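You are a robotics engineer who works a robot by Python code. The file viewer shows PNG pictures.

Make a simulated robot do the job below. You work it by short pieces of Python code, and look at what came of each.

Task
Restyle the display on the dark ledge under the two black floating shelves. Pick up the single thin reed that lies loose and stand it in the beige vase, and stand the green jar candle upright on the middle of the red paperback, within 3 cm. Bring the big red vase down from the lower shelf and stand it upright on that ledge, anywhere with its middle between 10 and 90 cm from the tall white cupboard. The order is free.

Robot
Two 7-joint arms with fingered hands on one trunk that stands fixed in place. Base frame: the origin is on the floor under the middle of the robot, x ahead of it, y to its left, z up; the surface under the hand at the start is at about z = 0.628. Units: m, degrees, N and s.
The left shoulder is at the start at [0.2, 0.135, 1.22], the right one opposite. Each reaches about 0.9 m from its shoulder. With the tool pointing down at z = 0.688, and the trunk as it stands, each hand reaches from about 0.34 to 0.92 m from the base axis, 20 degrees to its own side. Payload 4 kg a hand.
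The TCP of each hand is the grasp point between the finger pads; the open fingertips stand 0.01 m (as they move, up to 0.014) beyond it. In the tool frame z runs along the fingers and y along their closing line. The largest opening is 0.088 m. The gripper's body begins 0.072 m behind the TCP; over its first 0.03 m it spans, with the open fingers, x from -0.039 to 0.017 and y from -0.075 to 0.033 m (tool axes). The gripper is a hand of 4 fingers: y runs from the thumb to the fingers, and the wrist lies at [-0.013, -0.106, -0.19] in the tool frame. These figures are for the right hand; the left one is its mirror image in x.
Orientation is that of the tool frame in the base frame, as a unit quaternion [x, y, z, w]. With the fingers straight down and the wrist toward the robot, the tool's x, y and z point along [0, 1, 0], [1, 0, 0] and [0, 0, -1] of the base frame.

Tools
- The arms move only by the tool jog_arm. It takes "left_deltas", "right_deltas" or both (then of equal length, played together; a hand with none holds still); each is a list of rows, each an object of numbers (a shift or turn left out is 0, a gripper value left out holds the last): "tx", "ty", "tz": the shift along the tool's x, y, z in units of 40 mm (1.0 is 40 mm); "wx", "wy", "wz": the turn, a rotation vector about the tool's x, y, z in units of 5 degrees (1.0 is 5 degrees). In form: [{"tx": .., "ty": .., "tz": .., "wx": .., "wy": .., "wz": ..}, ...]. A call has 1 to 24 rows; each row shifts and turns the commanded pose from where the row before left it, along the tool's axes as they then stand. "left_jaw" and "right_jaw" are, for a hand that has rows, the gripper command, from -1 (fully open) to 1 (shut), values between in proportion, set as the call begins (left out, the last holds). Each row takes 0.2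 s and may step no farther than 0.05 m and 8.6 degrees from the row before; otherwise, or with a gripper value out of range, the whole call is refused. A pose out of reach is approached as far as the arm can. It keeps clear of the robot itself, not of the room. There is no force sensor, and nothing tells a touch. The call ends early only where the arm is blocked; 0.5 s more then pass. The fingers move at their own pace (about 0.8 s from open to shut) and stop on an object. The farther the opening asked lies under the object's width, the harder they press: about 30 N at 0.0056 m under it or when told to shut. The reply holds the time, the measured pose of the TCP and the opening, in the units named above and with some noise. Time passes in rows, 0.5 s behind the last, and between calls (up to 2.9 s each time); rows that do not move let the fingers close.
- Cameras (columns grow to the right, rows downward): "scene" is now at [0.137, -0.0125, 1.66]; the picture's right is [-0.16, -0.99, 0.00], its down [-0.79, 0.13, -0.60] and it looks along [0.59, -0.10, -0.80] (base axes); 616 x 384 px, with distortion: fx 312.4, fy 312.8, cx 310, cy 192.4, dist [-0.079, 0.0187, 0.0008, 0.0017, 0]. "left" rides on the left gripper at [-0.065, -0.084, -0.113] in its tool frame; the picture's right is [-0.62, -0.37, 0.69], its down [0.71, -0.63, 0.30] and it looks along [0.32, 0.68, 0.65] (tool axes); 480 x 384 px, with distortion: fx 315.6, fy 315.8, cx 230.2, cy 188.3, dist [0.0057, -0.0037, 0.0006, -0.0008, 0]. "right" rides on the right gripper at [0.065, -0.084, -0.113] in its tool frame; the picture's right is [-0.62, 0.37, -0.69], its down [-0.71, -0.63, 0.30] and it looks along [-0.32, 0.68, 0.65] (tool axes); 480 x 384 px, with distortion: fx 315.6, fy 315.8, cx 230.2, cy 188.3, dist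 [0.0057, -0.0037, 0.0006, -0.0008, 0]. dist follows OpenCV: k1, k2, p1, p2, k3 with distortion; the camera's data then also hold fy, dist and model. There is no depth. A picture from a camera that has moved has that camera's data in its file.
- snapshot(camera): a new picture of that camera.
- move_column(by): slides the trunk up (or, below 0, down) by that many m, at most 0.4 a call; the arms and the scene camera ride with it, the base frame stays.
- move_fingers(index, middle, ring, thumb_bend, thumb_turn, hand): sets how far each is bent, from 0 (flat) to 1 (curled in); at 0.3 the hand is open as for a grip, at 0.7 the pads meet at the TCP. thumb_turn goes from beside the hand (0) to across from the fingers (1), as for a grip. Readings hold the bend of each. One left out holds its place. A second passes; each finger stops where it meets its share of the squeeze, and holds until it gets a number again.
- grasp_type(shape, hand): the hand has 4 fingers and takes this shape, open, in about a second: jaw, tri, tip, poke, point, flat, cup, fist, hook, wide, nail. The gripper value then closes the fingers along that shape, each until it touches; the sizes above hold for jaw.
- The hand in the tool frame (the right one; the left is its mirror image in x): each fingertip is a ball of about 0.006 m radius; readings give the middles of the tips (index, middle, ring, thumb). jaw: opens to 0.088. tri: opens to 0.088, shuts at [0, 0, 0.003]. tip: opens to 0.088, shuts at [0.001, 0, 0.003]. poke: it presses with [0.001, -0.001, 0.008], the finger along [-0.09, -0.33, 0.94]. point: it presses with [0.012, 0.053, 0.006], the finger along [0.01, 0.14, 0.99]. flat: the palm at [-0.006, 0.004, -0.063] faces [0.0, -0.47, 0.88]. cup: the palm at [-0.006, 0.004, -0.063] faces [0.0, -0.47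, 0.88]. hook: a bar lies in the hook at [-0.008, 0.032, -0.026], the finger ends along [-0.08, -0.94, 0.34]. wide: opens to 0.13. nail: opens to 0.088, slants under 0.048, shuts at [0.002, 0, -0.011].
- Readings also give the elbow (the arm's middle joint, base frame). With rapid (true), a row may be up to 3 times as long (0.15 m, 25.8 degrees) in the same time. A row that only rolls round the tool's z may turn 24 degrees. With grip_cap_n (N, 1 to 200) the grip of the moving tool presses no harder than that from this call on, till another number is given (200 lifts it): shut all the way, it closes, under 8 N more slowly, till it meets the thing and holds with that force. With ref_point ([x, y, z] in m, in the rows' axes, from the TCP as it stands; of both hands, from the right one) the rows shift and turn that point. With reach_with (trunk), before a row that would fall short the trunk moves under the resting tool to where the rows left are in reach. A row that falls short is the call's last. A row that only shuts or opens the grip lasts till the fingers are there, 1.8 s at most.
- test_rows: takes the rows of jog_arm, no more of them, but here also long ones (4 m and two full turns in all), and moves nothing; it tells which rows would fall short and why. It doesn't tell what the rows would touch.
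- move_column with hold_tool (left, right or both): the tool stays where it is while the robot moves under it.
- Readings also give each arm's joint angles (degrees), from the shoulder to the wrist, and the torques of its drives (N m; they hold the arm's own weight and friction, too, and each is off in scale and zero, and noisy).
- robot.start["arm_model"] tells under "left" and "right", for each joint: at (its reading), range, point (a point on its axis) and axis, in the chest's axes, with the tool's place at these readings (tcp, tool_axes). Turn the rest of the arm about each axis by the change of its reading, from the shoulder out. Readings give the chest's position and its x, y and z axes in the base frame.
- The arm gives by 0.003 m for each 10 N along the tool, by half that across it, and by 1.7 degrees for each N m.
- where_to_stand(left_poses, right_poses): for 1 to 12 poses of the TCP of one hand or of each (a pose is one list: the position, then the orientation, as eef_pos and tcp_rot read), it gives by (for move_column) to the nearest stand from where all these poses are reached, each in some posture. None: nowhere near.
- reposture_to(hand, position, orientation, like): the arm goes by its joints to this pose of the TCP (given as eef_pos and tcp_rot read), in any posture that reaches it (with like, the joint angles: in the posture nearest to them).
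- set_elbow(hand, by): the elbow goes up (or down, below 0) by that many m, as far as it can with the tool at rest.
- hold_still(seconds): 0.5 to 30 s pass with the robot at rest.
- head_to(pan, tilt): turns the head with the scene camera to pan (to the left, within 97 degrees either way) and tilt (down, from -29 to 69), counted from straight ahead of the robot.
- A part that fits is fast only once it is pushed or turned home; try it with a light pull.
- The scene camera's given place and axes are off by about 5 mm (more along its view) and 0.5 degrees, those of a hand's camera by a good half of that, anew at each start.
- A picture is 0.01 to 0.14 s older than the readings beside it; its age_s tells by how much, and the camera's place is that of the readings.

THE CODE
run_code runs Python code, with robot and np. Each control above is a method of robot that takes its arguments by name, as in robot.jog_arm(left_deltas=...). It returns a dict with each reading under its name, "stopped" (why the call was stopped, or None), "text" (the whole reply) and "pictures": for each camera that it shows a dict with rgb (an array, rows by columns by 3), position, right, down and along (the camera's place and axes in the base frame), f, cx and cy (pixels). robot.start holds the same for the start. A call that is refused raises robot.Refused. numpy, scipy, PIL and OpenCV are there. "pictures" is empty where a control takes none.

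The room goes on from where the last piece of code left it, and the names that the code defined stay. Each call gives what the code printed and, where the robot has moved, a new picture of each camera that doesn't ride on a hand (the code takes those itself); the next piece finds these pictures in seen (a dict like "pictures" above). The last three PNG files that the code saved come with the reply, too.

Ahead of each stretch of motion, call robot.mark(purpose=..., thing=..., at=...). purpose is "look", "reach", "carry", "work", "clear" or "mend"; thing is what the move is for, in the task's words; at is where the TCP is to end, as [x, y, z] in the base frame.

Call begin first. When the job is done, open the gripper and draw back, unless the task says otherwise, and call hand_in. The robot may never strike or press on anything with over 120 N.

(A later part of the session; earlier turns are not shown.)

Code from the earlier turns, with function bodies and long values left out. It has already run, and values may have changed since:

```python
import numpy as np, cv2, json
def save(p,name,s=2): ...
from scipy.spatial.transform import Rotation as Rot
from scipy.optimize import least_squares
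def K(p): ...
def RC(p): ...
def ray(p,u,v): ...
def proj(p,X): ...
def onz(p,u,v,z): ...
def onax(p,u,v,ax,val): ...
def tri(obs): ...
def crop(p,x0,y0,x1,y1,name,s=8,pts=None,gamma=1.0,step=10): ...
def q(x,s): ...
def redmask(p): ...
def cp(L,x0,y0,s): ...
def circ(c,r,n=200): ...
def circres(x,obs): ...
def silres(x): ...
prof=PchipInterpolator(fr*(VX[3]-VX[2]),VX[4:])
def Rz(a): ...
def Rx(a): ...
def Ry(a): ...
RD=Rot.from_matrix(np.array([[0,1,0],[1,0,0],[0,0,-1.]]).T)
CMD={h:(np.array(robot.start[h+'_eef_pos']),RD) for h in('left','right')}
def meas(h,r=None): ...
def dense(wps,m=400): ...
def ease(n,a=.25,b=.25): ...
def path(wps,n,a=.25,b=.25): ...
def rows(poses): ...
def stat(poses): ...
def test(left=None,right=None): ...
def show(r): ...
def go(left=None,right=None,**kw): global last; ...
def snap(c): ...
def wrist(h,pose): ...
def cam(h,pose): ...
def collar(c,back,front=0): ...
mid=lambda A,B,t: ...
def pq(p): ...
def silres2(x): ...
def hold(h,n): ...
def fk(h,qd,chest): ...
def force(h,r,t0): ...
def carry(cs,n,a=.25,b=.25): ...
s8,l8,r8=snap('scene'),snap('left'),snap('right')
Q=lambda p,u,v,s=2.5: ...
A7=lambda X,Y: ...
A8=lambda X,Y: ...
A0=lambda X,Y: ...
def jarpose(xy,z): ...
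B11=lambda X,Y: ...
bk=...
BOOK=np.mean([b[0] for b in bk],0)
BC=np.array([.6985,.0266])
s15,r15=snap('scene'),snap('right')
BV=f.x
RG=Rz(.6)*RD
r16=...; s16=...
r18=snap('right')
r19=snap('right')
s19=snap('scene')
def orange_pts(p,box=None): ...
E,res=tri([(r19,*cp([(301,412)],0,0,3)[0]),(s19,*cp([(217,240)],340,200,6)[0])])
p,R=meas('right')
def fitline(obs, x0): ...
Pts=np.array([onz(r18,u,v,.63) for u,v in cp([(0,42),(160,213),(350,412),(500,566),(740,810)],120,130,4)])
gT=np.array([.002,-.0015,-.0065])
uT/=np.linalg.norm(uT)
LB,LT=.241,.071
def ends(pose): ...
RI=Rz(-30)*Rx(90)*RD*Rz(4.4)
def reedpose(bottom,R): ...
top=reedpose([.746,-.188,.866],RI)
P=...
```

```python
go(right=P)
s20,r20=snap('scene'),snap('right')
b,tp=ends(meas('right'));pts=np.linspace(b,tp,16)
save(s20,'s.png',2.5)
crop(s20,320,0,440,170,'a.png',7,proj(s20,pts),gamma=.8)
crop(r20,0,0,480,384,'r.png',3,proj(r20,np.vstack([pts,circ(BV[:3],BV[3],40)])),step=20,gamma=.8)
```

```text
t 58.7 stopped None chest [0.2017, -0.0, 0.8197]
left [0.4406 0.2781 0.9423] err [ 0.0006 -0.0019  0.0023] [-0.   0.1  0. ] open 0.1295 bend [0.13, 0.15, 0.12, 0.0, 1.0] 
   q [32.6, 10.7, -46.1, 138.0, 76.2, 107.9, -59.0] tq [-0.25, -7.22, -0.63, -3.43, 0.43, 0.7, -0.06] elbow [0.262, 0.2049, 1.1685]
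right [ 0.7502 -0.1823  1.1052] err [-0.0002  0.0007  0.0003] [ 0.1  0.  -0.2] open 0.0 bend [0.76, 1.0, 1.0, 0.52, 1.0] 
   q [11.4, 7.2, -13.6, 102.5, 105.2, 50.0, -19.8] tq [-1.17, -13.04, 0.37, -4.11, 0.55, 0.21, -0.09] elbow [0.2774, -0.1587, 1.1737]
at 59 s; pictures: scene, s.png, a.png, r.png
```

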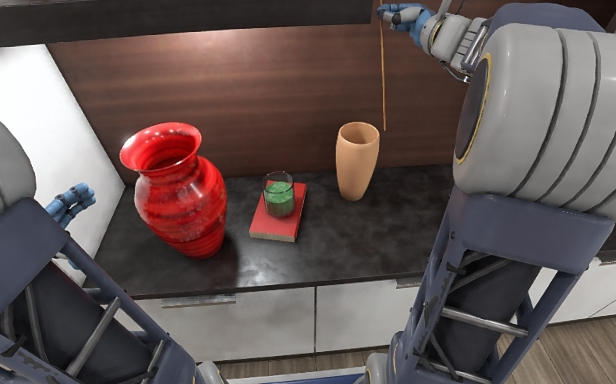

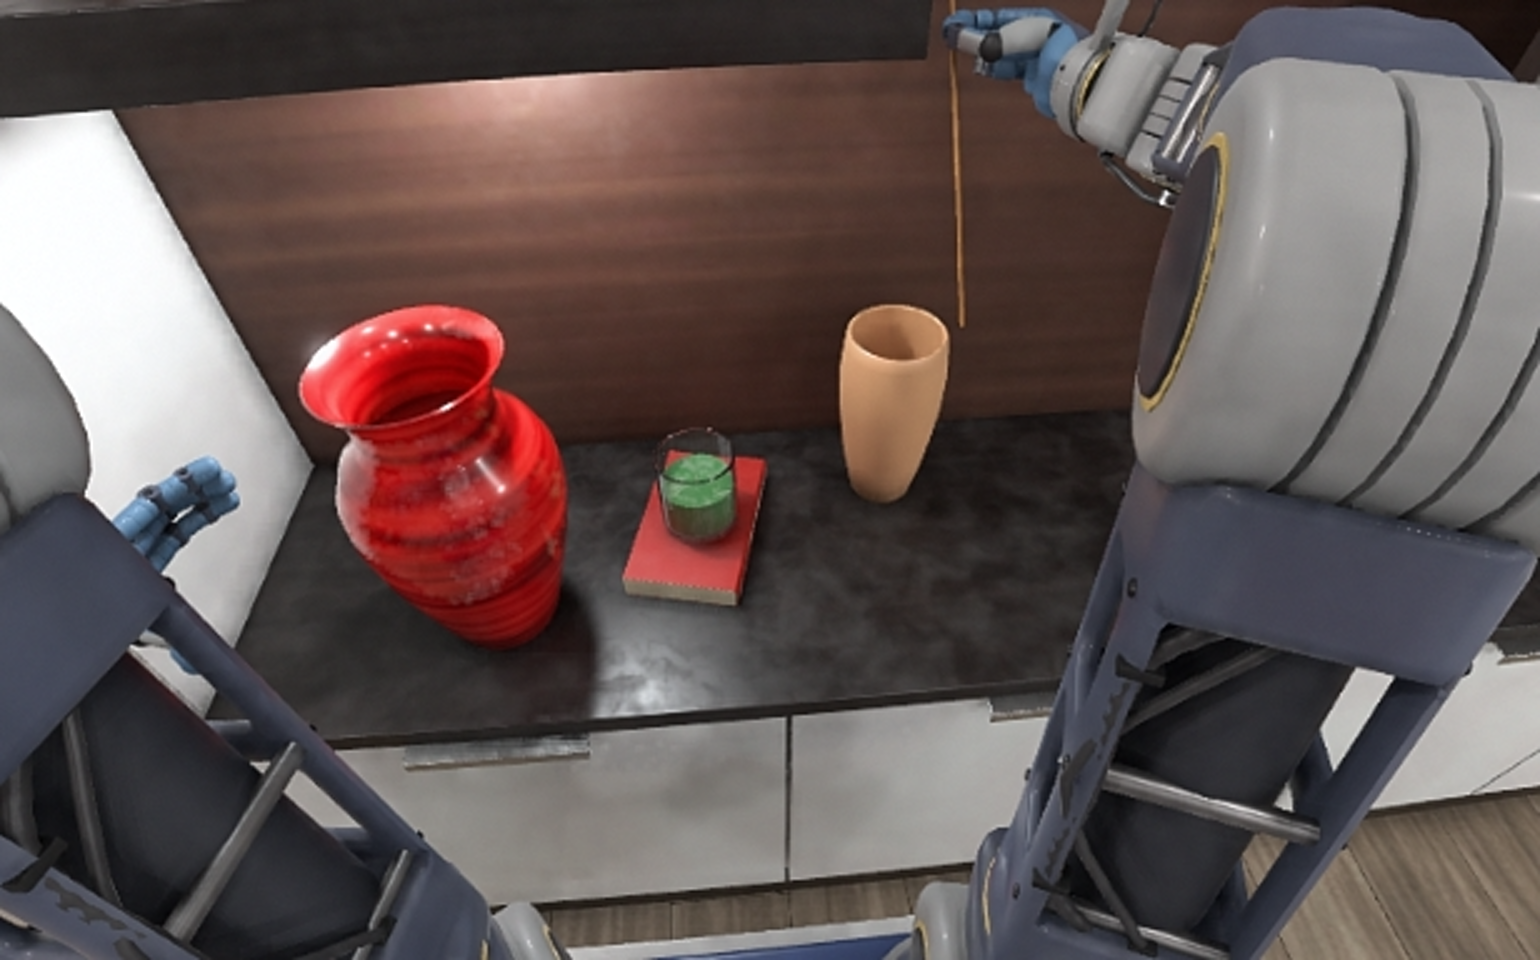

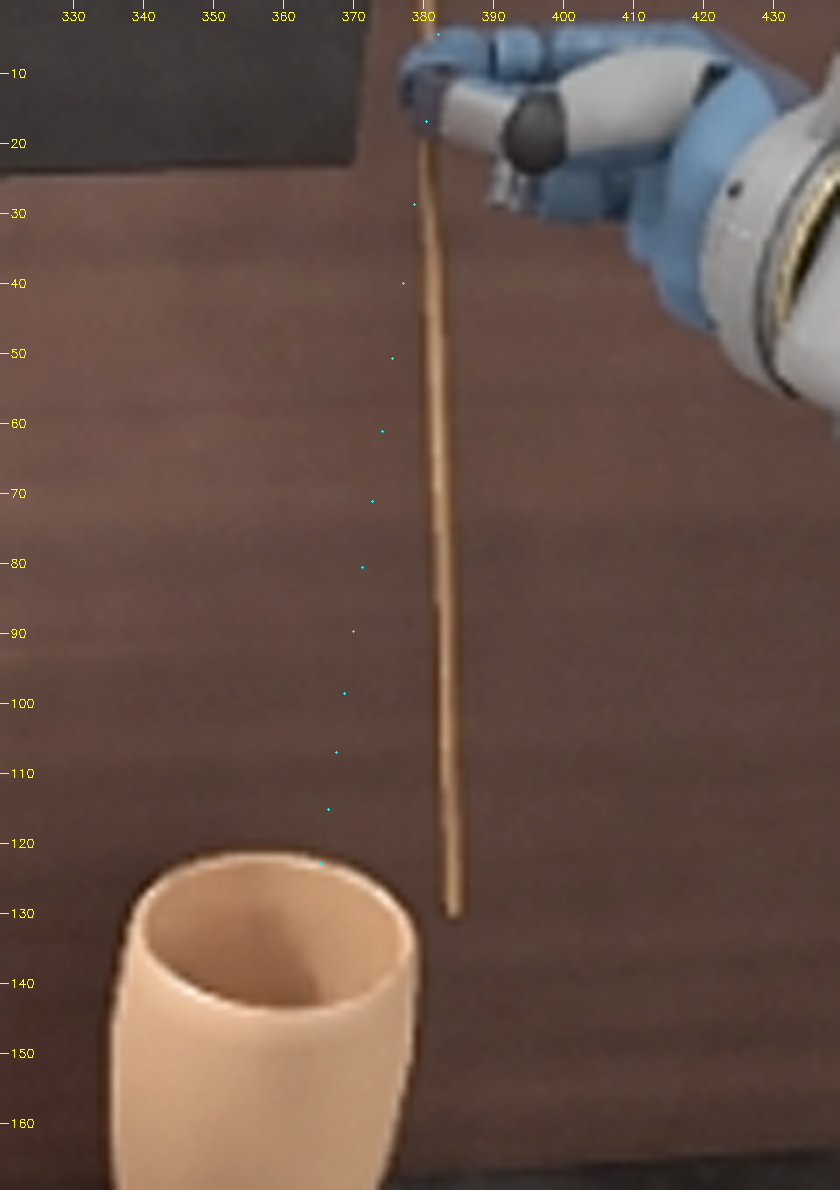

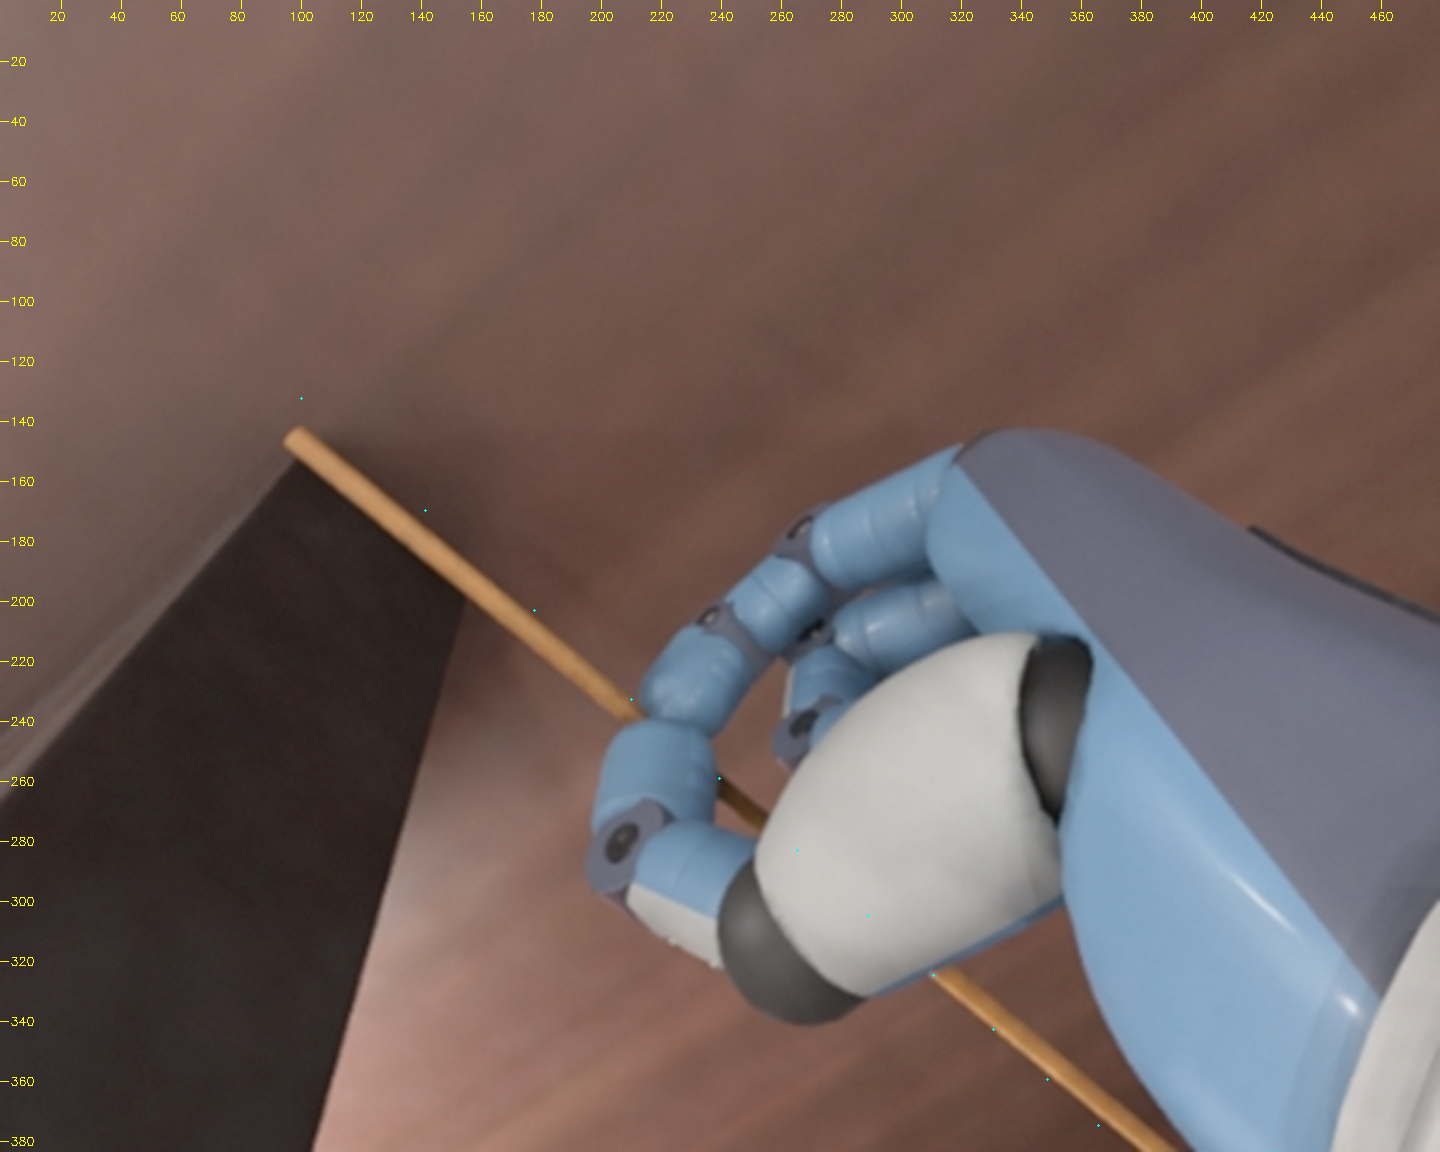

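```python
l20=snap('left');save(l20,'l.png',3)
def fitreed(lines,endsobs,x0):
    def rs(x):
        B,T=x[:3],x[3:];out=[]
        for pic,pts in lines:
            n=np.cross(B-pic['position'],T-pic['position']);n/=np.linalg.norm(n)
            out+=[n@ray(pic,u,v)*315 for u,v in pts]
        for k,pic,uv in endsobs: out+=list(proj(pic,[B,T][k])[0]-uv)
        out.append((np.linalg.norm(B-T)-.312)*500)
        return np.array(out)
    f=least_squares(rs,x0);return f.x,f.fun.round(2)
x,res=fitreed([(s20,cp([(428,10),(429,160),(436,420),(445,660)],320,0,7)),(r20,cp([(480,588),(630,712),(740,804),(950,980),(1160,1148)],0,0,3))],[(0,s20,cp([(454,916)],320,0,7)[0]),(1,r20,cp([(292,434)],0,0,3)[0])],np.r_[b,tp])
print(x,res);p,R=meas('right');print(R.inv().apply(x.reshape(2,3)-p))
print(proj(l20,x.reshape(2,3)))
```

```text
[ 0.699  -0.2181  0.874   0.7597 -0.1761  1.1759] [ 0.45 -0.05 -0.23  0.03  0.21  0.1  -0.22 -0.77  0.44 -0.37  0.76 -0.14 -0.03 -0.62]
[[-0.2325 -0.0081 -0.0569]
 [ 0.0708 -0.0004  0.0102]]
[[404.2862 294.9425]
 [513.3517 147.5364]]
at 59 s; pictures: l.png
```

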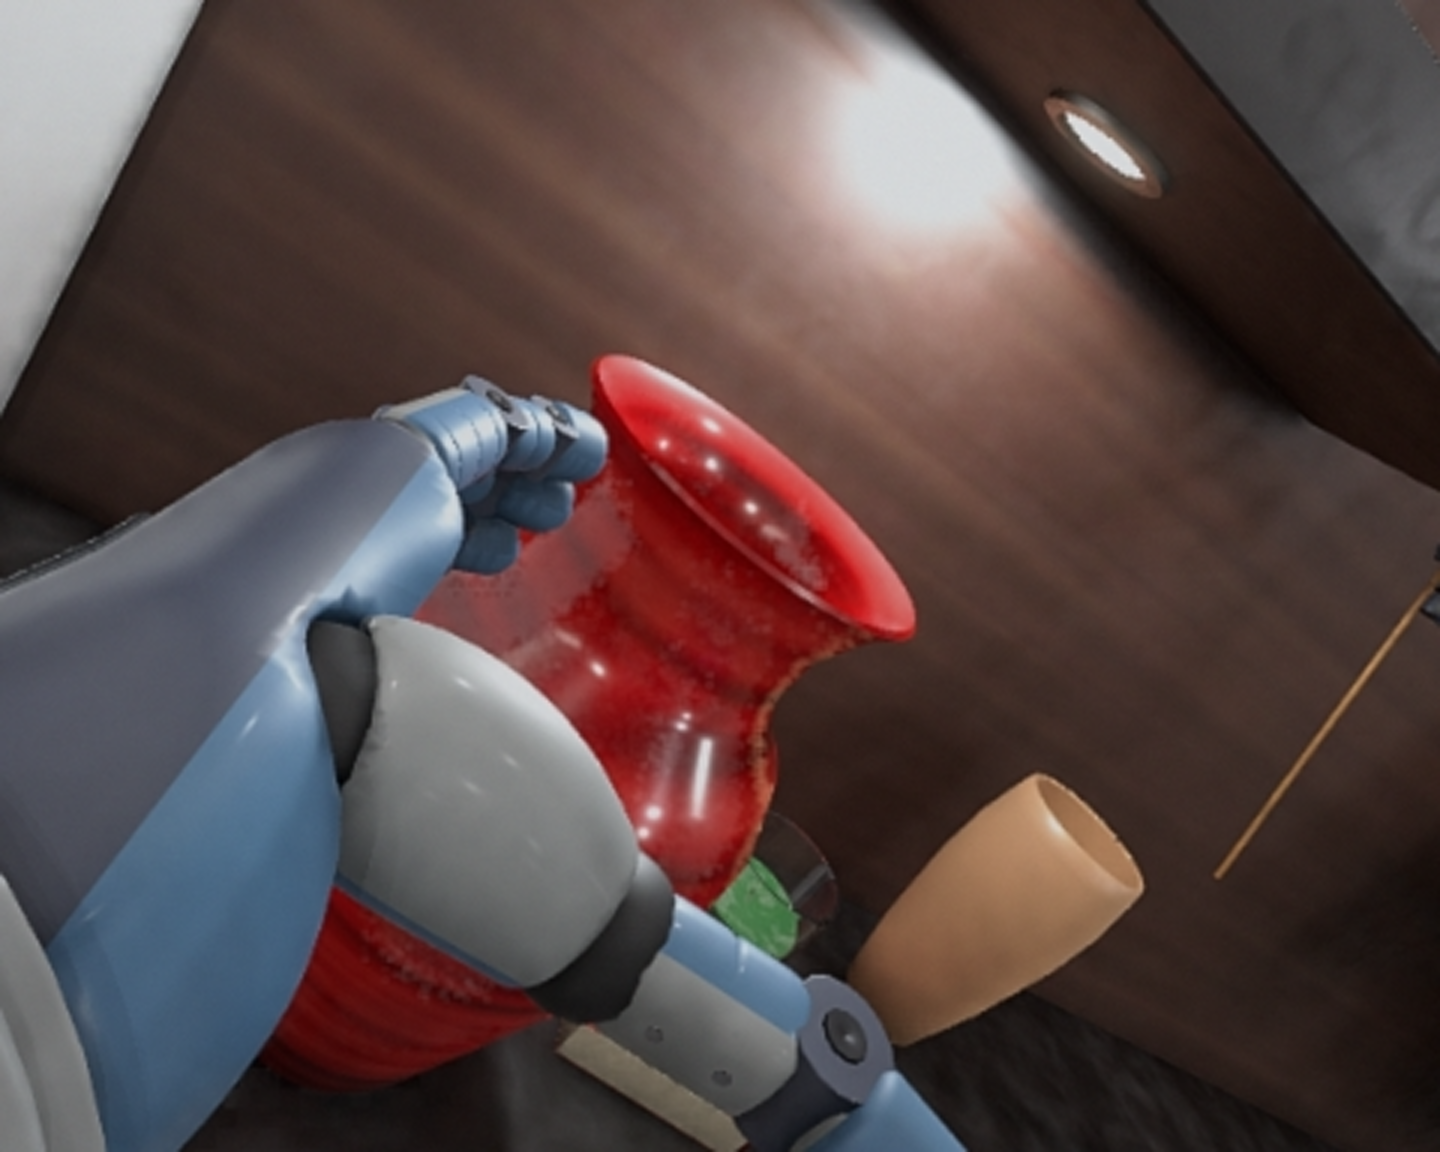

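```python
x,res=fitreed([(s20,cp([(428,10),(429,160),(436,420),(445,660)],320,0,7)),(r20,cp([(480,588),(630,712),(740,804),(950,980),(1160,1148)],0,0,3)),(l20,cp([(1420,602),(1320,737)],0,0,3))],[(0,s20,cp([(454,916)],320,0,7)[0]),(1,r20,cp([(292,434)],0,0,3)[0]),(0,l20,cp([(1217,878)],0,0,3)[0])],x)
print(x,res)
bT,tT=R.inv().apply(x.reshape(2,3)-p)
def ends(pose): return pose[0]+pose[1].apply(bT),pose[0]+pose[1].apply(tT)
def reedpose(bottom,R): return (np.array(bottom)-R.apply(bT),R)
u=RI.apply(tT-bT);u/=np.linalg.norm(u);ax=np.cross(u,[0,0,1]);ang=np.degrees(np.arcsin(np.linalg.norm(ax)));ax/=np.linalg.norm(ax);print(u,ang)
def lean(a): return Rot.from_rotvec(ax*np.radians(ang-a))*RI
P=path([CMD['right'],reedpose([.742,-.186,.863],lean(3.5)),reedpose([.748,-.181,.83],lean(3)),reedpose([.748,-.180,.76],lean(3.5))],11,.3,.3)
t=test(right=P)
for y in P: print(y[0],*ends(y))
if 'every row is in reach' in t['text']:
    go(right=P)
    s21,r21,l21=snap('scene'),snap('right'),snap('left')
    b,tp=ends(meas('right'));pts=np.linspace(b,tp,16)
    crop(s21,320,0,440,170,'a.png',6,proj(s21,pts),gamma=.8)
    crop(l21,280,150,480,384,'l.png',4,proj(l21,pts),step=20,gamma=.8)
    crop(r21,0,0,480,384,'r.png',2,proj(r21,pts),step=20,gamma=.8)
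```

```text
[ 0.7001 -0.2177  0.8759  0.761  -0.1755  1.1759] [ 0.82  0.28  0.04  0.25  0.19  0.06 -0.27 -0.85  0.35 -0.22 -0.35 -0.55 -0.22 -0.28 -0.14 -0.7   1.46 -1.49]
[0.1959 0.1384 0.9708] 13.88003622933992
R (np.float64(0.0202), np.float64(3.47))
every row is in reach
right fingertips at the last pose, as now bent (base frame): [[0.761, -0.181, 0.999], [0.737, -0.208, 0.983], [0.734, -0.21, 0.968], [0.75, -0.176, 0.997]]
[ 0.7504 -0.183   1.1049] [ 0.7005 -0.2189  0.8756] [ 0.761  -0.1761  1.1756]
[ 0.7507 -0.1826  1.1049] [ 0.7033 -0.2167  0.8748] [ 0.7606 -0.1762  1.1758]
[ 0.7514 -0.1815  1.1048] [ 0.71   -0.2114  0.8729] [ 0.7595 -0.1764  1.176 ]
[ 0.7528 -0.1797  1.1042] [ 0.7209 -0.2029  0.8701] [ 0.7579 -0.1767  1.1758]
[ 0.7551 -0.1769  1.1023] [ 0.7348 -0.1919  0.8663] [ 0.7567 -0.1764  1.1742]
[ 0.7595 -0.1726  1.0885] [ 0.7453 -0.1832  0.8518] [ 0.7593 -0.1734  1.1604]
[ 0.7615 -0.1708  1.0685] [ 0.7479 -0.1811  0.8318] [ 0.7611 -0.1718  1.1404]
[ 0.7623 -0.1698  1.0483] [ 0.7487 -0.1801  0.8116] [ 0.762  -0.1708  1.1202]
[ 0.7629 -0.1691  1.0282] [ 0.749  -0.1795  0.7915] [ 0.7626 -0.1699  1.1   ]
[ 0.7632 -0.1687  1.0115] [ 0.7488 -0.1795  0.7749] [ 0.7631 -0.1694  1.0834]
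[ 0.7633 -0.1686  1.001 ] [ 0.7483 -0.1798  0.7644] [ 0.7633 -0.1692  1.0729]
[ 0.7633 -0.1686  0.9966] [ 0.748 -0.18   0.76 ] [ 0.7634 -0.1691  1.0684]
t 61.1 stopped None chest [0.2017, -0.0, 0.8197]
left [0.4404 0.2781 0.9424] err [ 0.0004 -0.0019  0.0024] [0.1 0.  0. ] open 0.1295 bend [0.13, 0.15, 0.12, 0.0, 1.0] 
   q [32.6, 10.6, -46.1, 138.0, 76.2, 108.0, -59.0] tq [-0.16, -7.12, -0.46, -3.35, 0.41, 0.71, -0.05] elbow [0.262, 0.2049, 1.1685]
right [ 0.7625 -0.1683  0.998 ] err [-0.0008  0.0003  0.0014] [ 0.3  0.3 -0.1] open 0.0 bend [0.76, 1.0, 1.0, 0.52, 1.0] 
   q [10.9, 18.5, -11.4, 115.8, 131.7, 67.3, -48.4] tq [-0.45, -16.11, 0.04, -3.32, 0.33, 0.46, -0.03] elbow [0.3452, -0.1712, 1.1518]
at 61 s; pictures: scene, a.png, l.png, r.png
```

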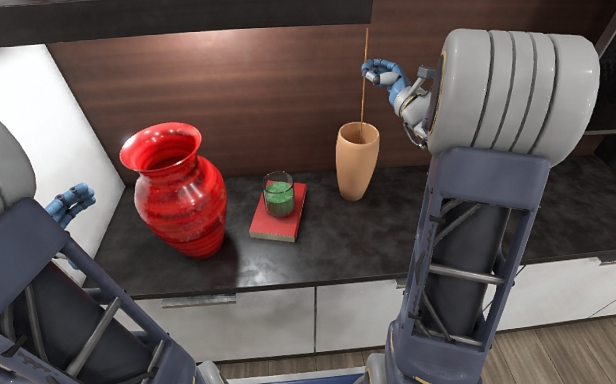

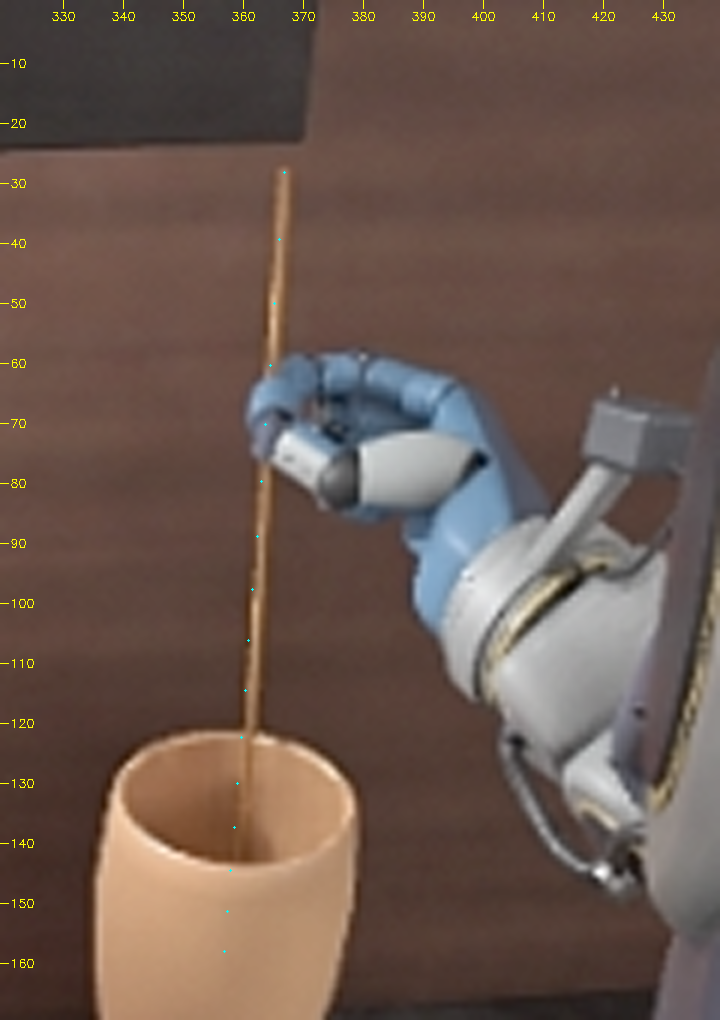

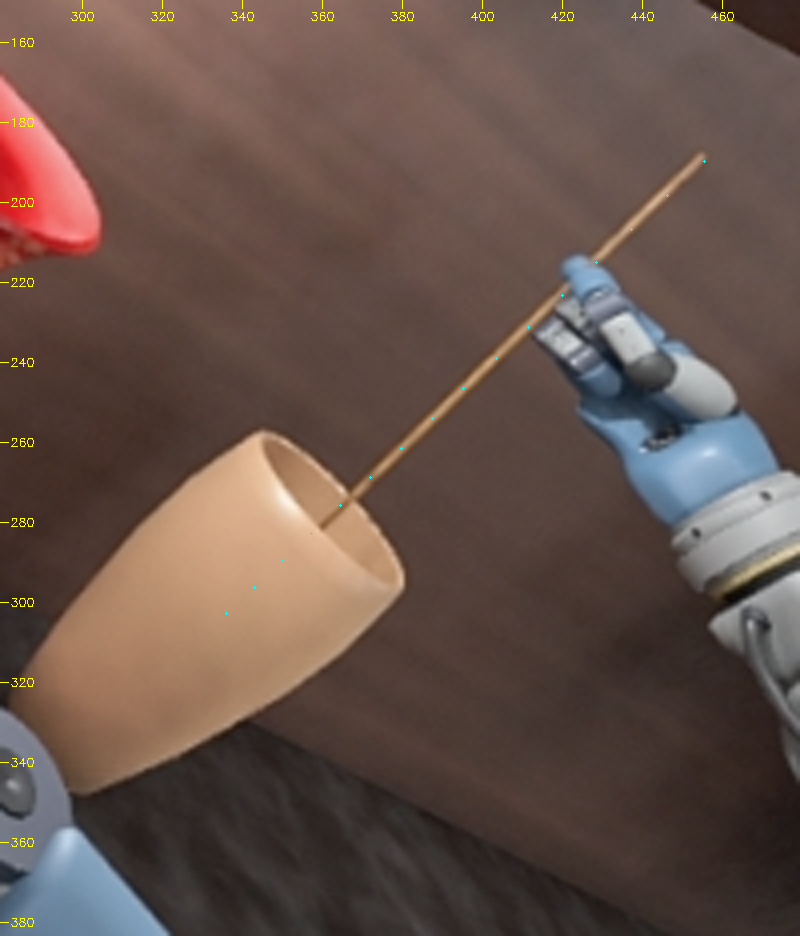

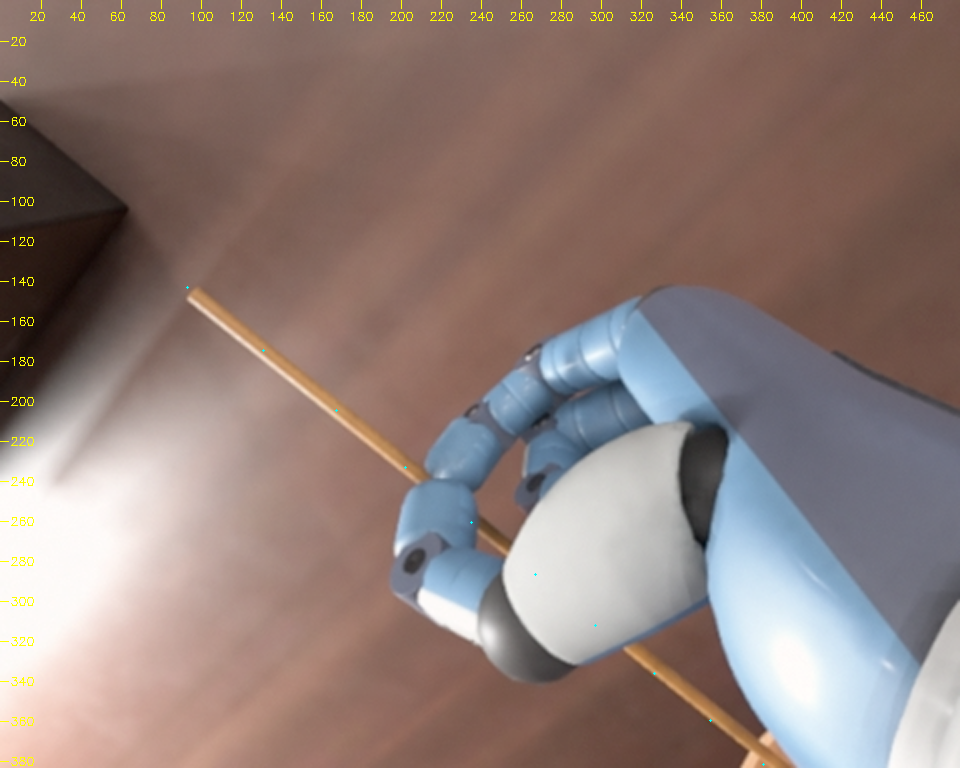

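```python
fin=reedpose([.738,-.186,.657],lean(15.5));print(fin[0],*ends(fin))
box=np.array([[-.039,y,z] for y in(-.06,-.03,0,.03) for z in(-.11,-.09,-.07,-.05)])
W=fin[0]+fin[1].apply(box);print(np.c_[W[:,2],np.hypot(*(W[:,:2]-BV[:2]).T)].round(3).tolist())
b,tp=ends(fin);m=b+(tp-b)*(BV[2]-b[2])/(tp[2]-b[2]);print('at rim',np.hypot(*(m[:2]-BV[:2])))
P=path([CMD['right'],reedpose([.743,-.183,.70],lean(11.5)),fin],9,.25,.5)
t=test(right=P)
if 'every row is in reach' in t['text']:
    go(right=P)
    s22,r22,l22=snap('scene'),snap('right'),snap('left')
    b,tp=ends(meas('right'));pts=np.linspace(b,tp,16)
    crop(s22,320,40,440,210,'a.png',6,proj(s22,pts),gamma=.8)
    crop(l22,280,150,480,384,'l.png',4,proj(l22,pts),step=20,gamma=.8)
```

```text
[ 0.7931 -0.1464  0.8845] [ 0.738 -0.186  0.657] [ 0.8055 -0.1384  0.9548]
[[0.854, 0.075], [0.853, 0.06], [0.853, 0.047], [0.852, 0.042], [0.851, 0.064], [0.851, 0.044], [0.85, 0.026], [0.85, 0.012], [0.848, 0.066], [0.848, 0.047], [0.847, 0.029], [0.847, 0.019], [0.846, 0.079], [0.845, 0.065], [0.845, 0.053], [0.844, 0.048]]
at rim 0.034582323671935554
R (np.float64(0.0199), np.float64(2.3))
every row is in reach
right fingertips at the last pose, as now bent (base frame): [[0.79, -0.158, 0.889], [0.765, -0.187, 0.88], [0.759, -0.191, 0.866], [0.78, -0.153, 0.888]]
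t 63.4 stopped None chest [0.2018, -0.0, 0.8197]
left [0.4404 0.2781 0.9424] err [ 0.0004 -0.0019  0.0024] [0.1 0.  0. ] open 0.1295 bend [0.13, 0.15, 0.12, 0.0, 1.0] 
   q [32.7, 10.6, -46.1, 138.0, 76.2, 108.0, -59.0] tq [0.09, -7.19, -0.5, -3.33, 0.44, 0.71, -0.08] elbow [0.262, 0.2049, 1.1685]
right [ 0.7913 -0.1463  0.8842] err [-0.0018  0.0001 -0.0003] [-0.3  0.   0.1] open 0.0 bend [0.76, 1.0, 1.0, 0.52, 1.0] 
   q [7.7, 28.3, -11.4, 115.5, 132.3, 62.6, -56.8] tq [-0.54, -17.86, 0.15, -3.09, 0.26, 0.52, -0.03] elbow [0.4009, -0.1688, 1.1187]
at 63 s; pictures: scene, a.png, l.png
```

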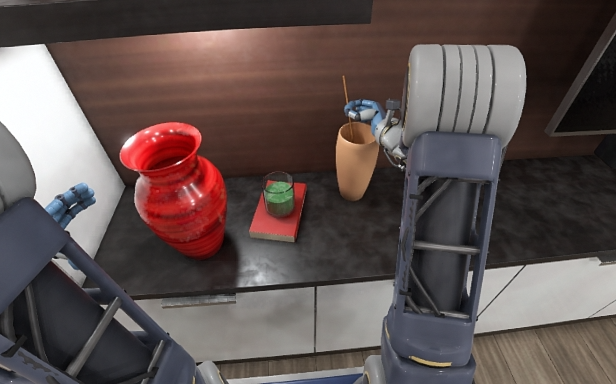

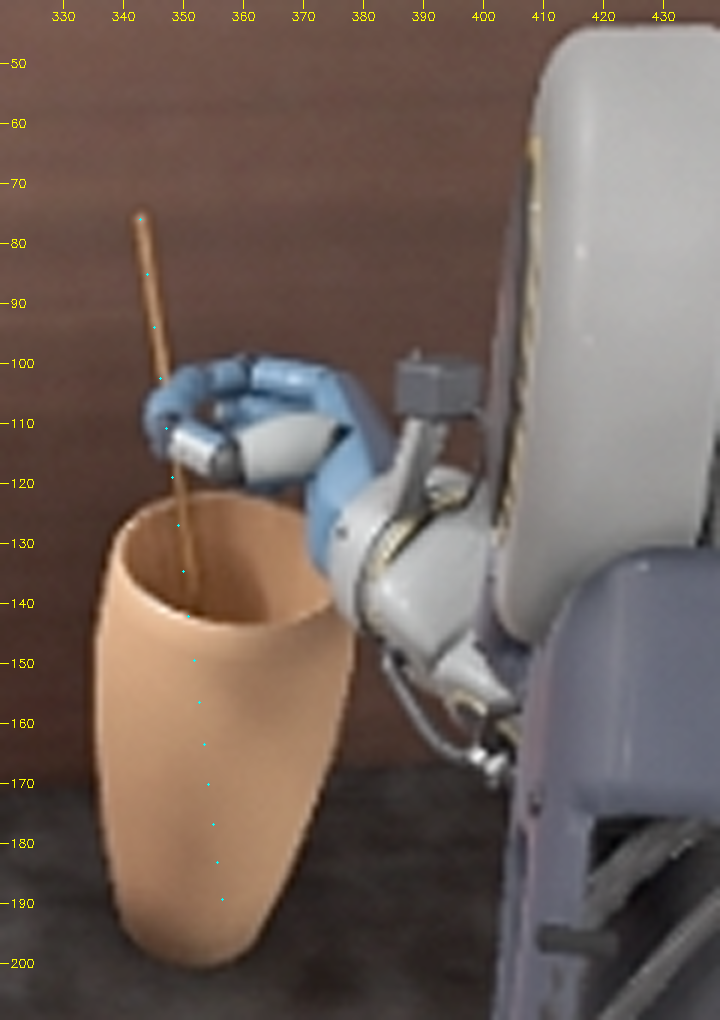

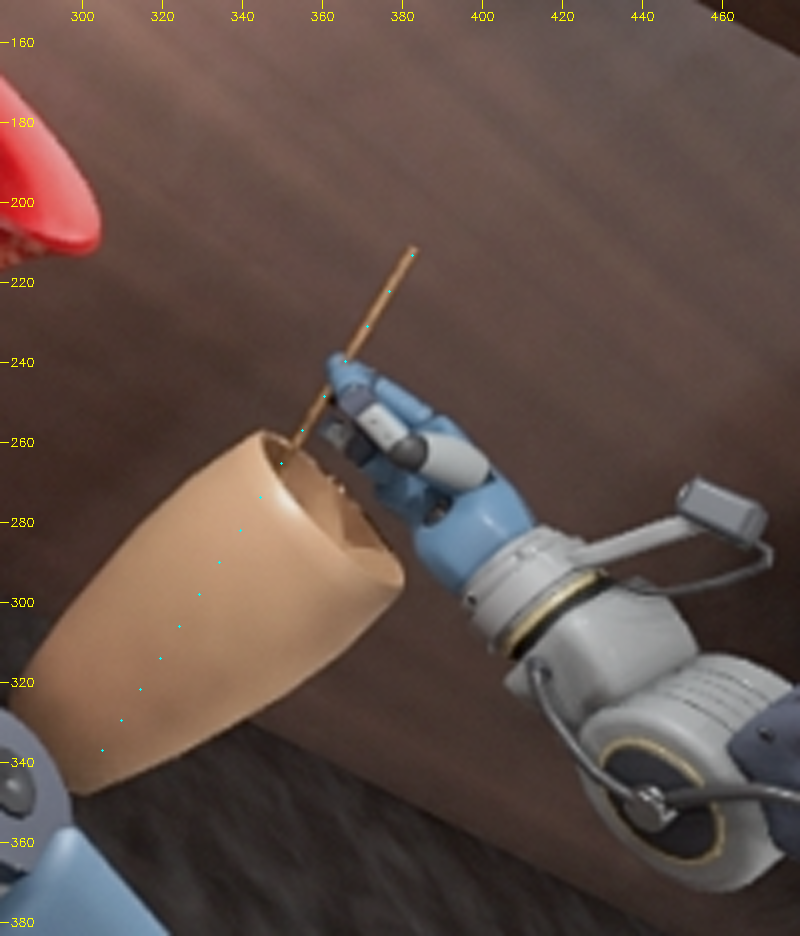

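```python
endp=(np.array([.60,-.30,.96]),fin[1])
robot.mark(purpose='clear',thing='thin reed',at=[float(v) for v in endp[0]])
p1=(fin[0]+fin[1].apply([0,0,-.04])+[0,0,.02],fin[1])
go(right=hold('right',3)+path([fin,p1],4,.5,.3)[1:],right_jaw=1-2*.026/.088)
s23,r23,l23=snap('scene'),snap('right'),snap('left')
crop(s23,320,40,440,210,'a.png',6,gamma=.8)
crop(l23,280,150,480,384,'l.png',4,step=20,gamma=.8);save(r23,'r.png',2)
```

```text
t 66.0 stopped None chest [0.2017, -0.0, 0.8197]
left [0.4404 0.2781 0.9424] err [ 0.0004 -0.0019  0.0024] [0.1 0.  0. ] open 0.1295 bend [0.13, 0.15, 0.12, 0.0, 1.0] 
   q [32.6, 10.7, -46.1, 138.0, 76.2, 108.0, -59.0] tq [-0.15, -7.56, -0.57, -3.42, 0.45, 0.68, -0.08] elbow [0.262, 0.2049, 1.1685]
right [ 0.7717 -0.1812  0.9059] err [-0.0014 -0.0001  0.0004] [-0.2  0.2  0. ] open 0.0259 bend [0.7, 0.93, 0.95, 0.5, 1.0] 
   q [11.5, 25.1, -13.3, 116.1, 125.9, 64.0, -52.3] tq [-0.6, -17.26, 0.06, -3.29, 0.41, 0.48, -0.06] elbow [0.3795, -0.1818, 1.1329]
at 66 s; pictures: scene, a.png, l.png, r.png
```

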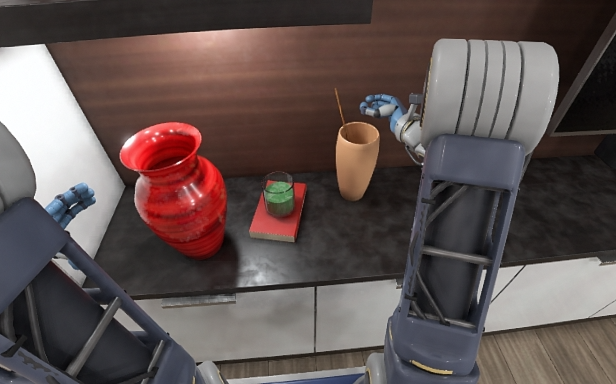

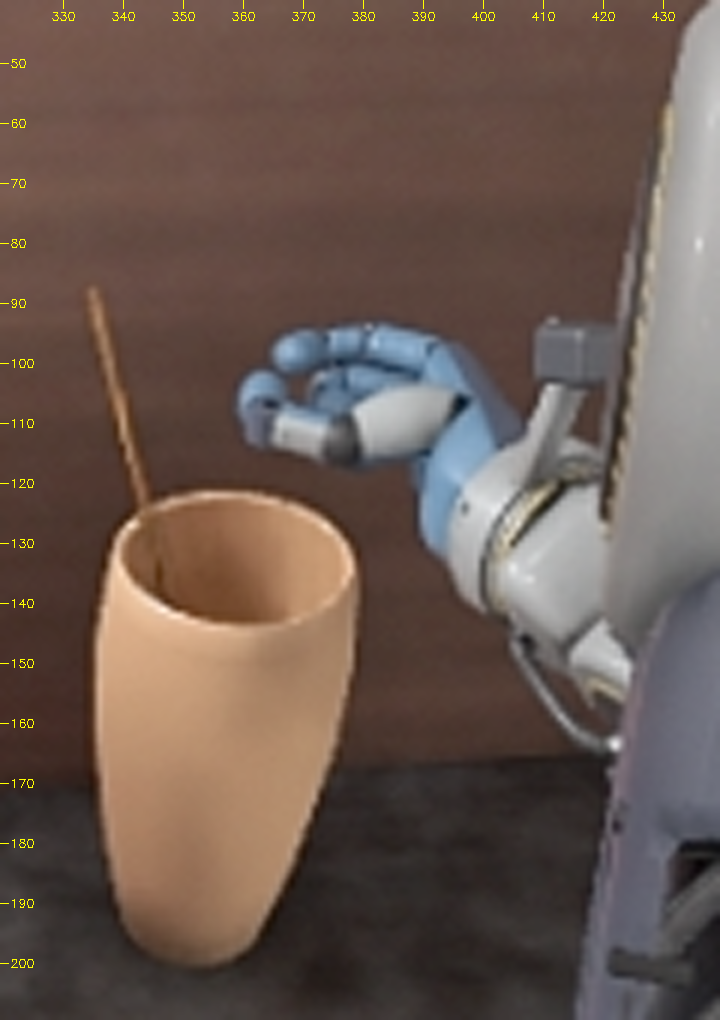

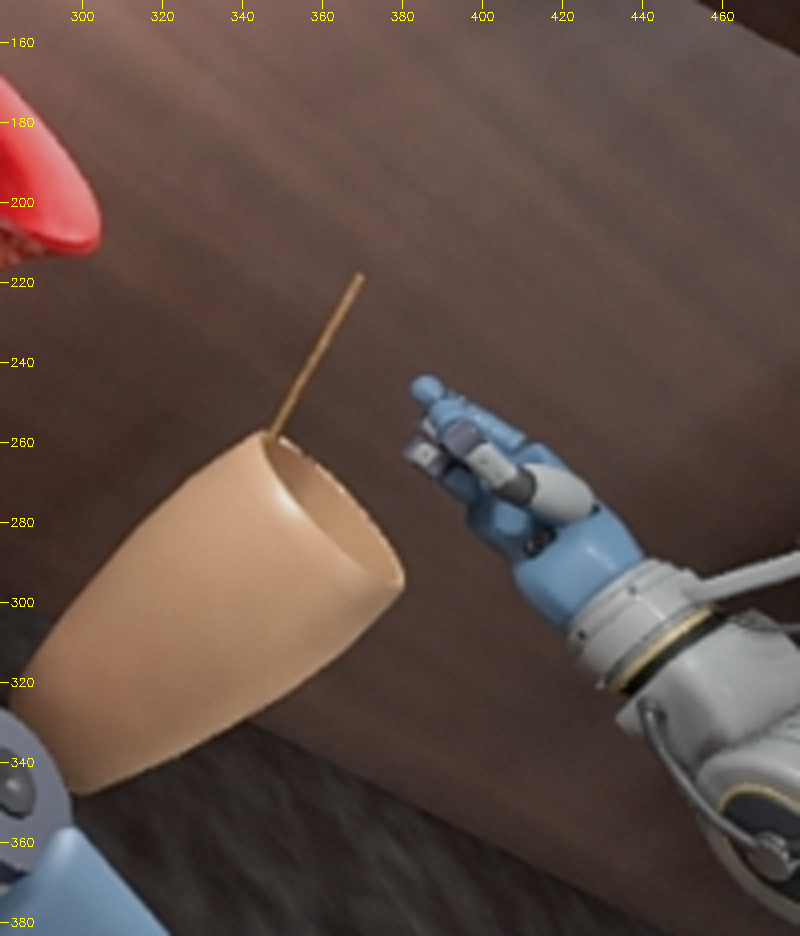

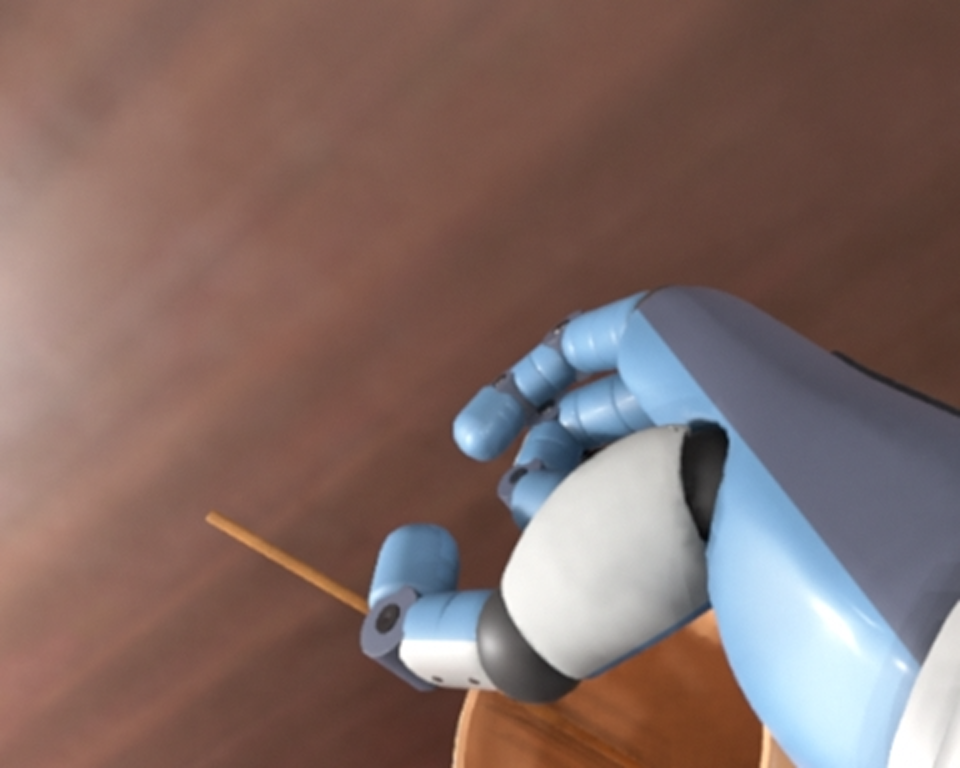

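```python
endp=(np.array([.63,-.28,.96]),fin[1])
P=path([CMD['right'],endp],8,.25,.4);t=test(right=P)
go(right=P,right_jaw=-1)
s24,l24=snap('scene'),snap('left')
VF=np.array([.62,.225])
pts=np.vstack([circ([*VF,.628+h],prof(h),50) for h in(0,.305)]+[circ([*BC,.656],.038,40),circ([*BC,.745],.038,40),circ(BV[:3],BV[3],40)]+[b[0] for b in bk])
crop(s24,100,70,400,280,'a.png',5,proj(s24,pts),gamma=.8,step=20)
jr=[(s15,cp([(255,375),(275,330),(335,308),(395,322),(430,400),(395,428),(335,438),(280,422)],220,120,6))]
f=least_squares(lambda x:circres([x[0],x[1],.746,.038],jr),[.7,.03],diff_step=1e-3);print('candle',f.x,'book',BOOK,'off',np.linalg.norm(f.x-BOOK[:2]))
print('reed top',tri([(s23,*cp([(93,288)],320,40,6)[0]),(l23,*cp([(361,274)],280,150,4)[0]),(r23,*cp([(207,516)],0,0,2)[0])]))
print('red vase to cupboard',.488-VF[1])
```

```text
R (np.float64(0.0319), np.float64(0.0))
every row is in reach
right fingertips at the last pose, as now bent (base frame): [[0.639, -0.299, 0.96], [0.605, -0.313, 0.955], [0.598, -0.317, 0.942], [0.606, -0.281, 0.964]]
t 68.0 stopped None chest [0.2016, -0.0001, 0.8197]
left [0.4405 0.278  0.9424] err [ 0.0005 -0.002   0.0024] [-0.   0.1  0. ] open 0.1295 bend [0.13, 0.15, 0.12, 0.0, 1.0] 
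   q [32.6, 10.7, -46.1, 138.0, 76.2, 107.9, -59.0] tq [-0.28, -7.54, -0.61, -3.23, 0.45, 0.69, -0.06] elbow [0.262, 0.2049, 1.1685]
right [ 0.6275 -0.2797  0.961 ] err [-0.0025  0.0003  0.001 ] [-0.2  0.1 -0.2] open 0.0773 bend [0.31, 0.93, 0.95, 0.34, 0.98] 
   q [25.9, 11.4, -23.2, 125.5, 103.3, 77.4, -43.1] tq [-0.48, -12.17, 0.11, -3.43, 0.49, 0.54, -0.07] elbow [0.2876, -0.1952, 1.1676]
candle [0.6935 0.0251] book [0.6994 0.0268 0.6531] off 0.006113134078063609
reed top (array([ 0.7968, -0.1197,  0.9308]), [array([-0.3,  0. ]), array([-0.4,  1.1]), array([-2.6, -3.2])])
red vase to cupboard 0.263
at 68 s; pictures: scene, a.png
```

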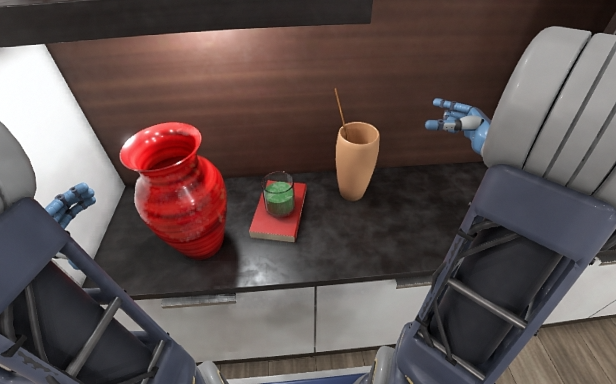

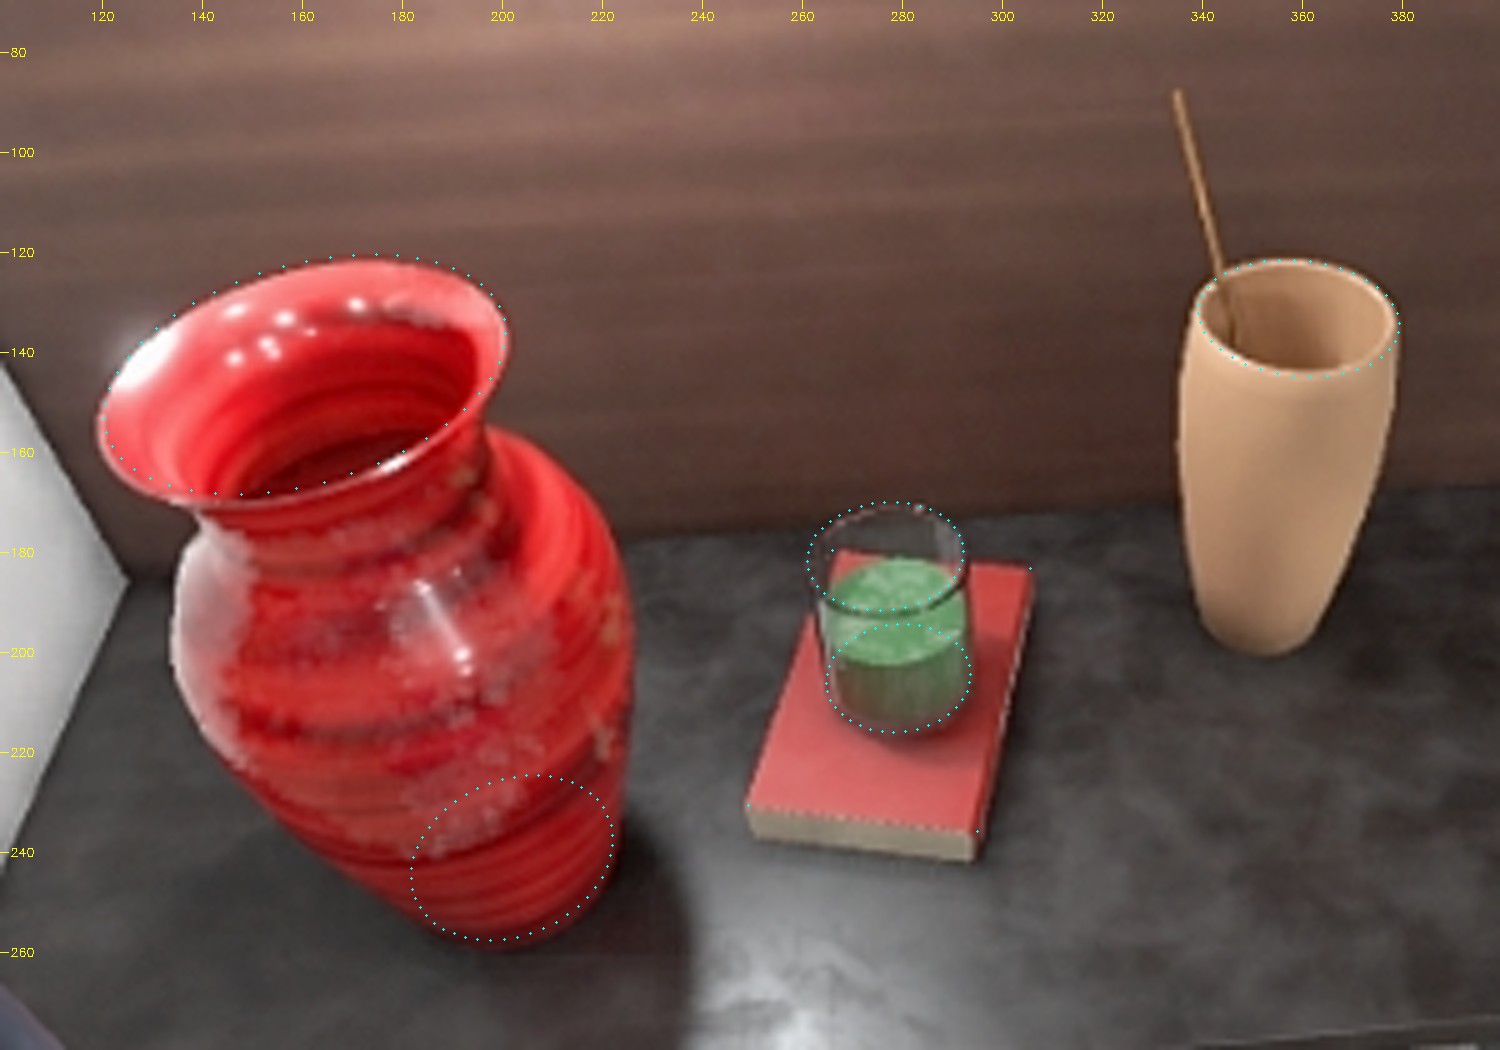

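Request:
hand_in()

```text
Handed in.
```

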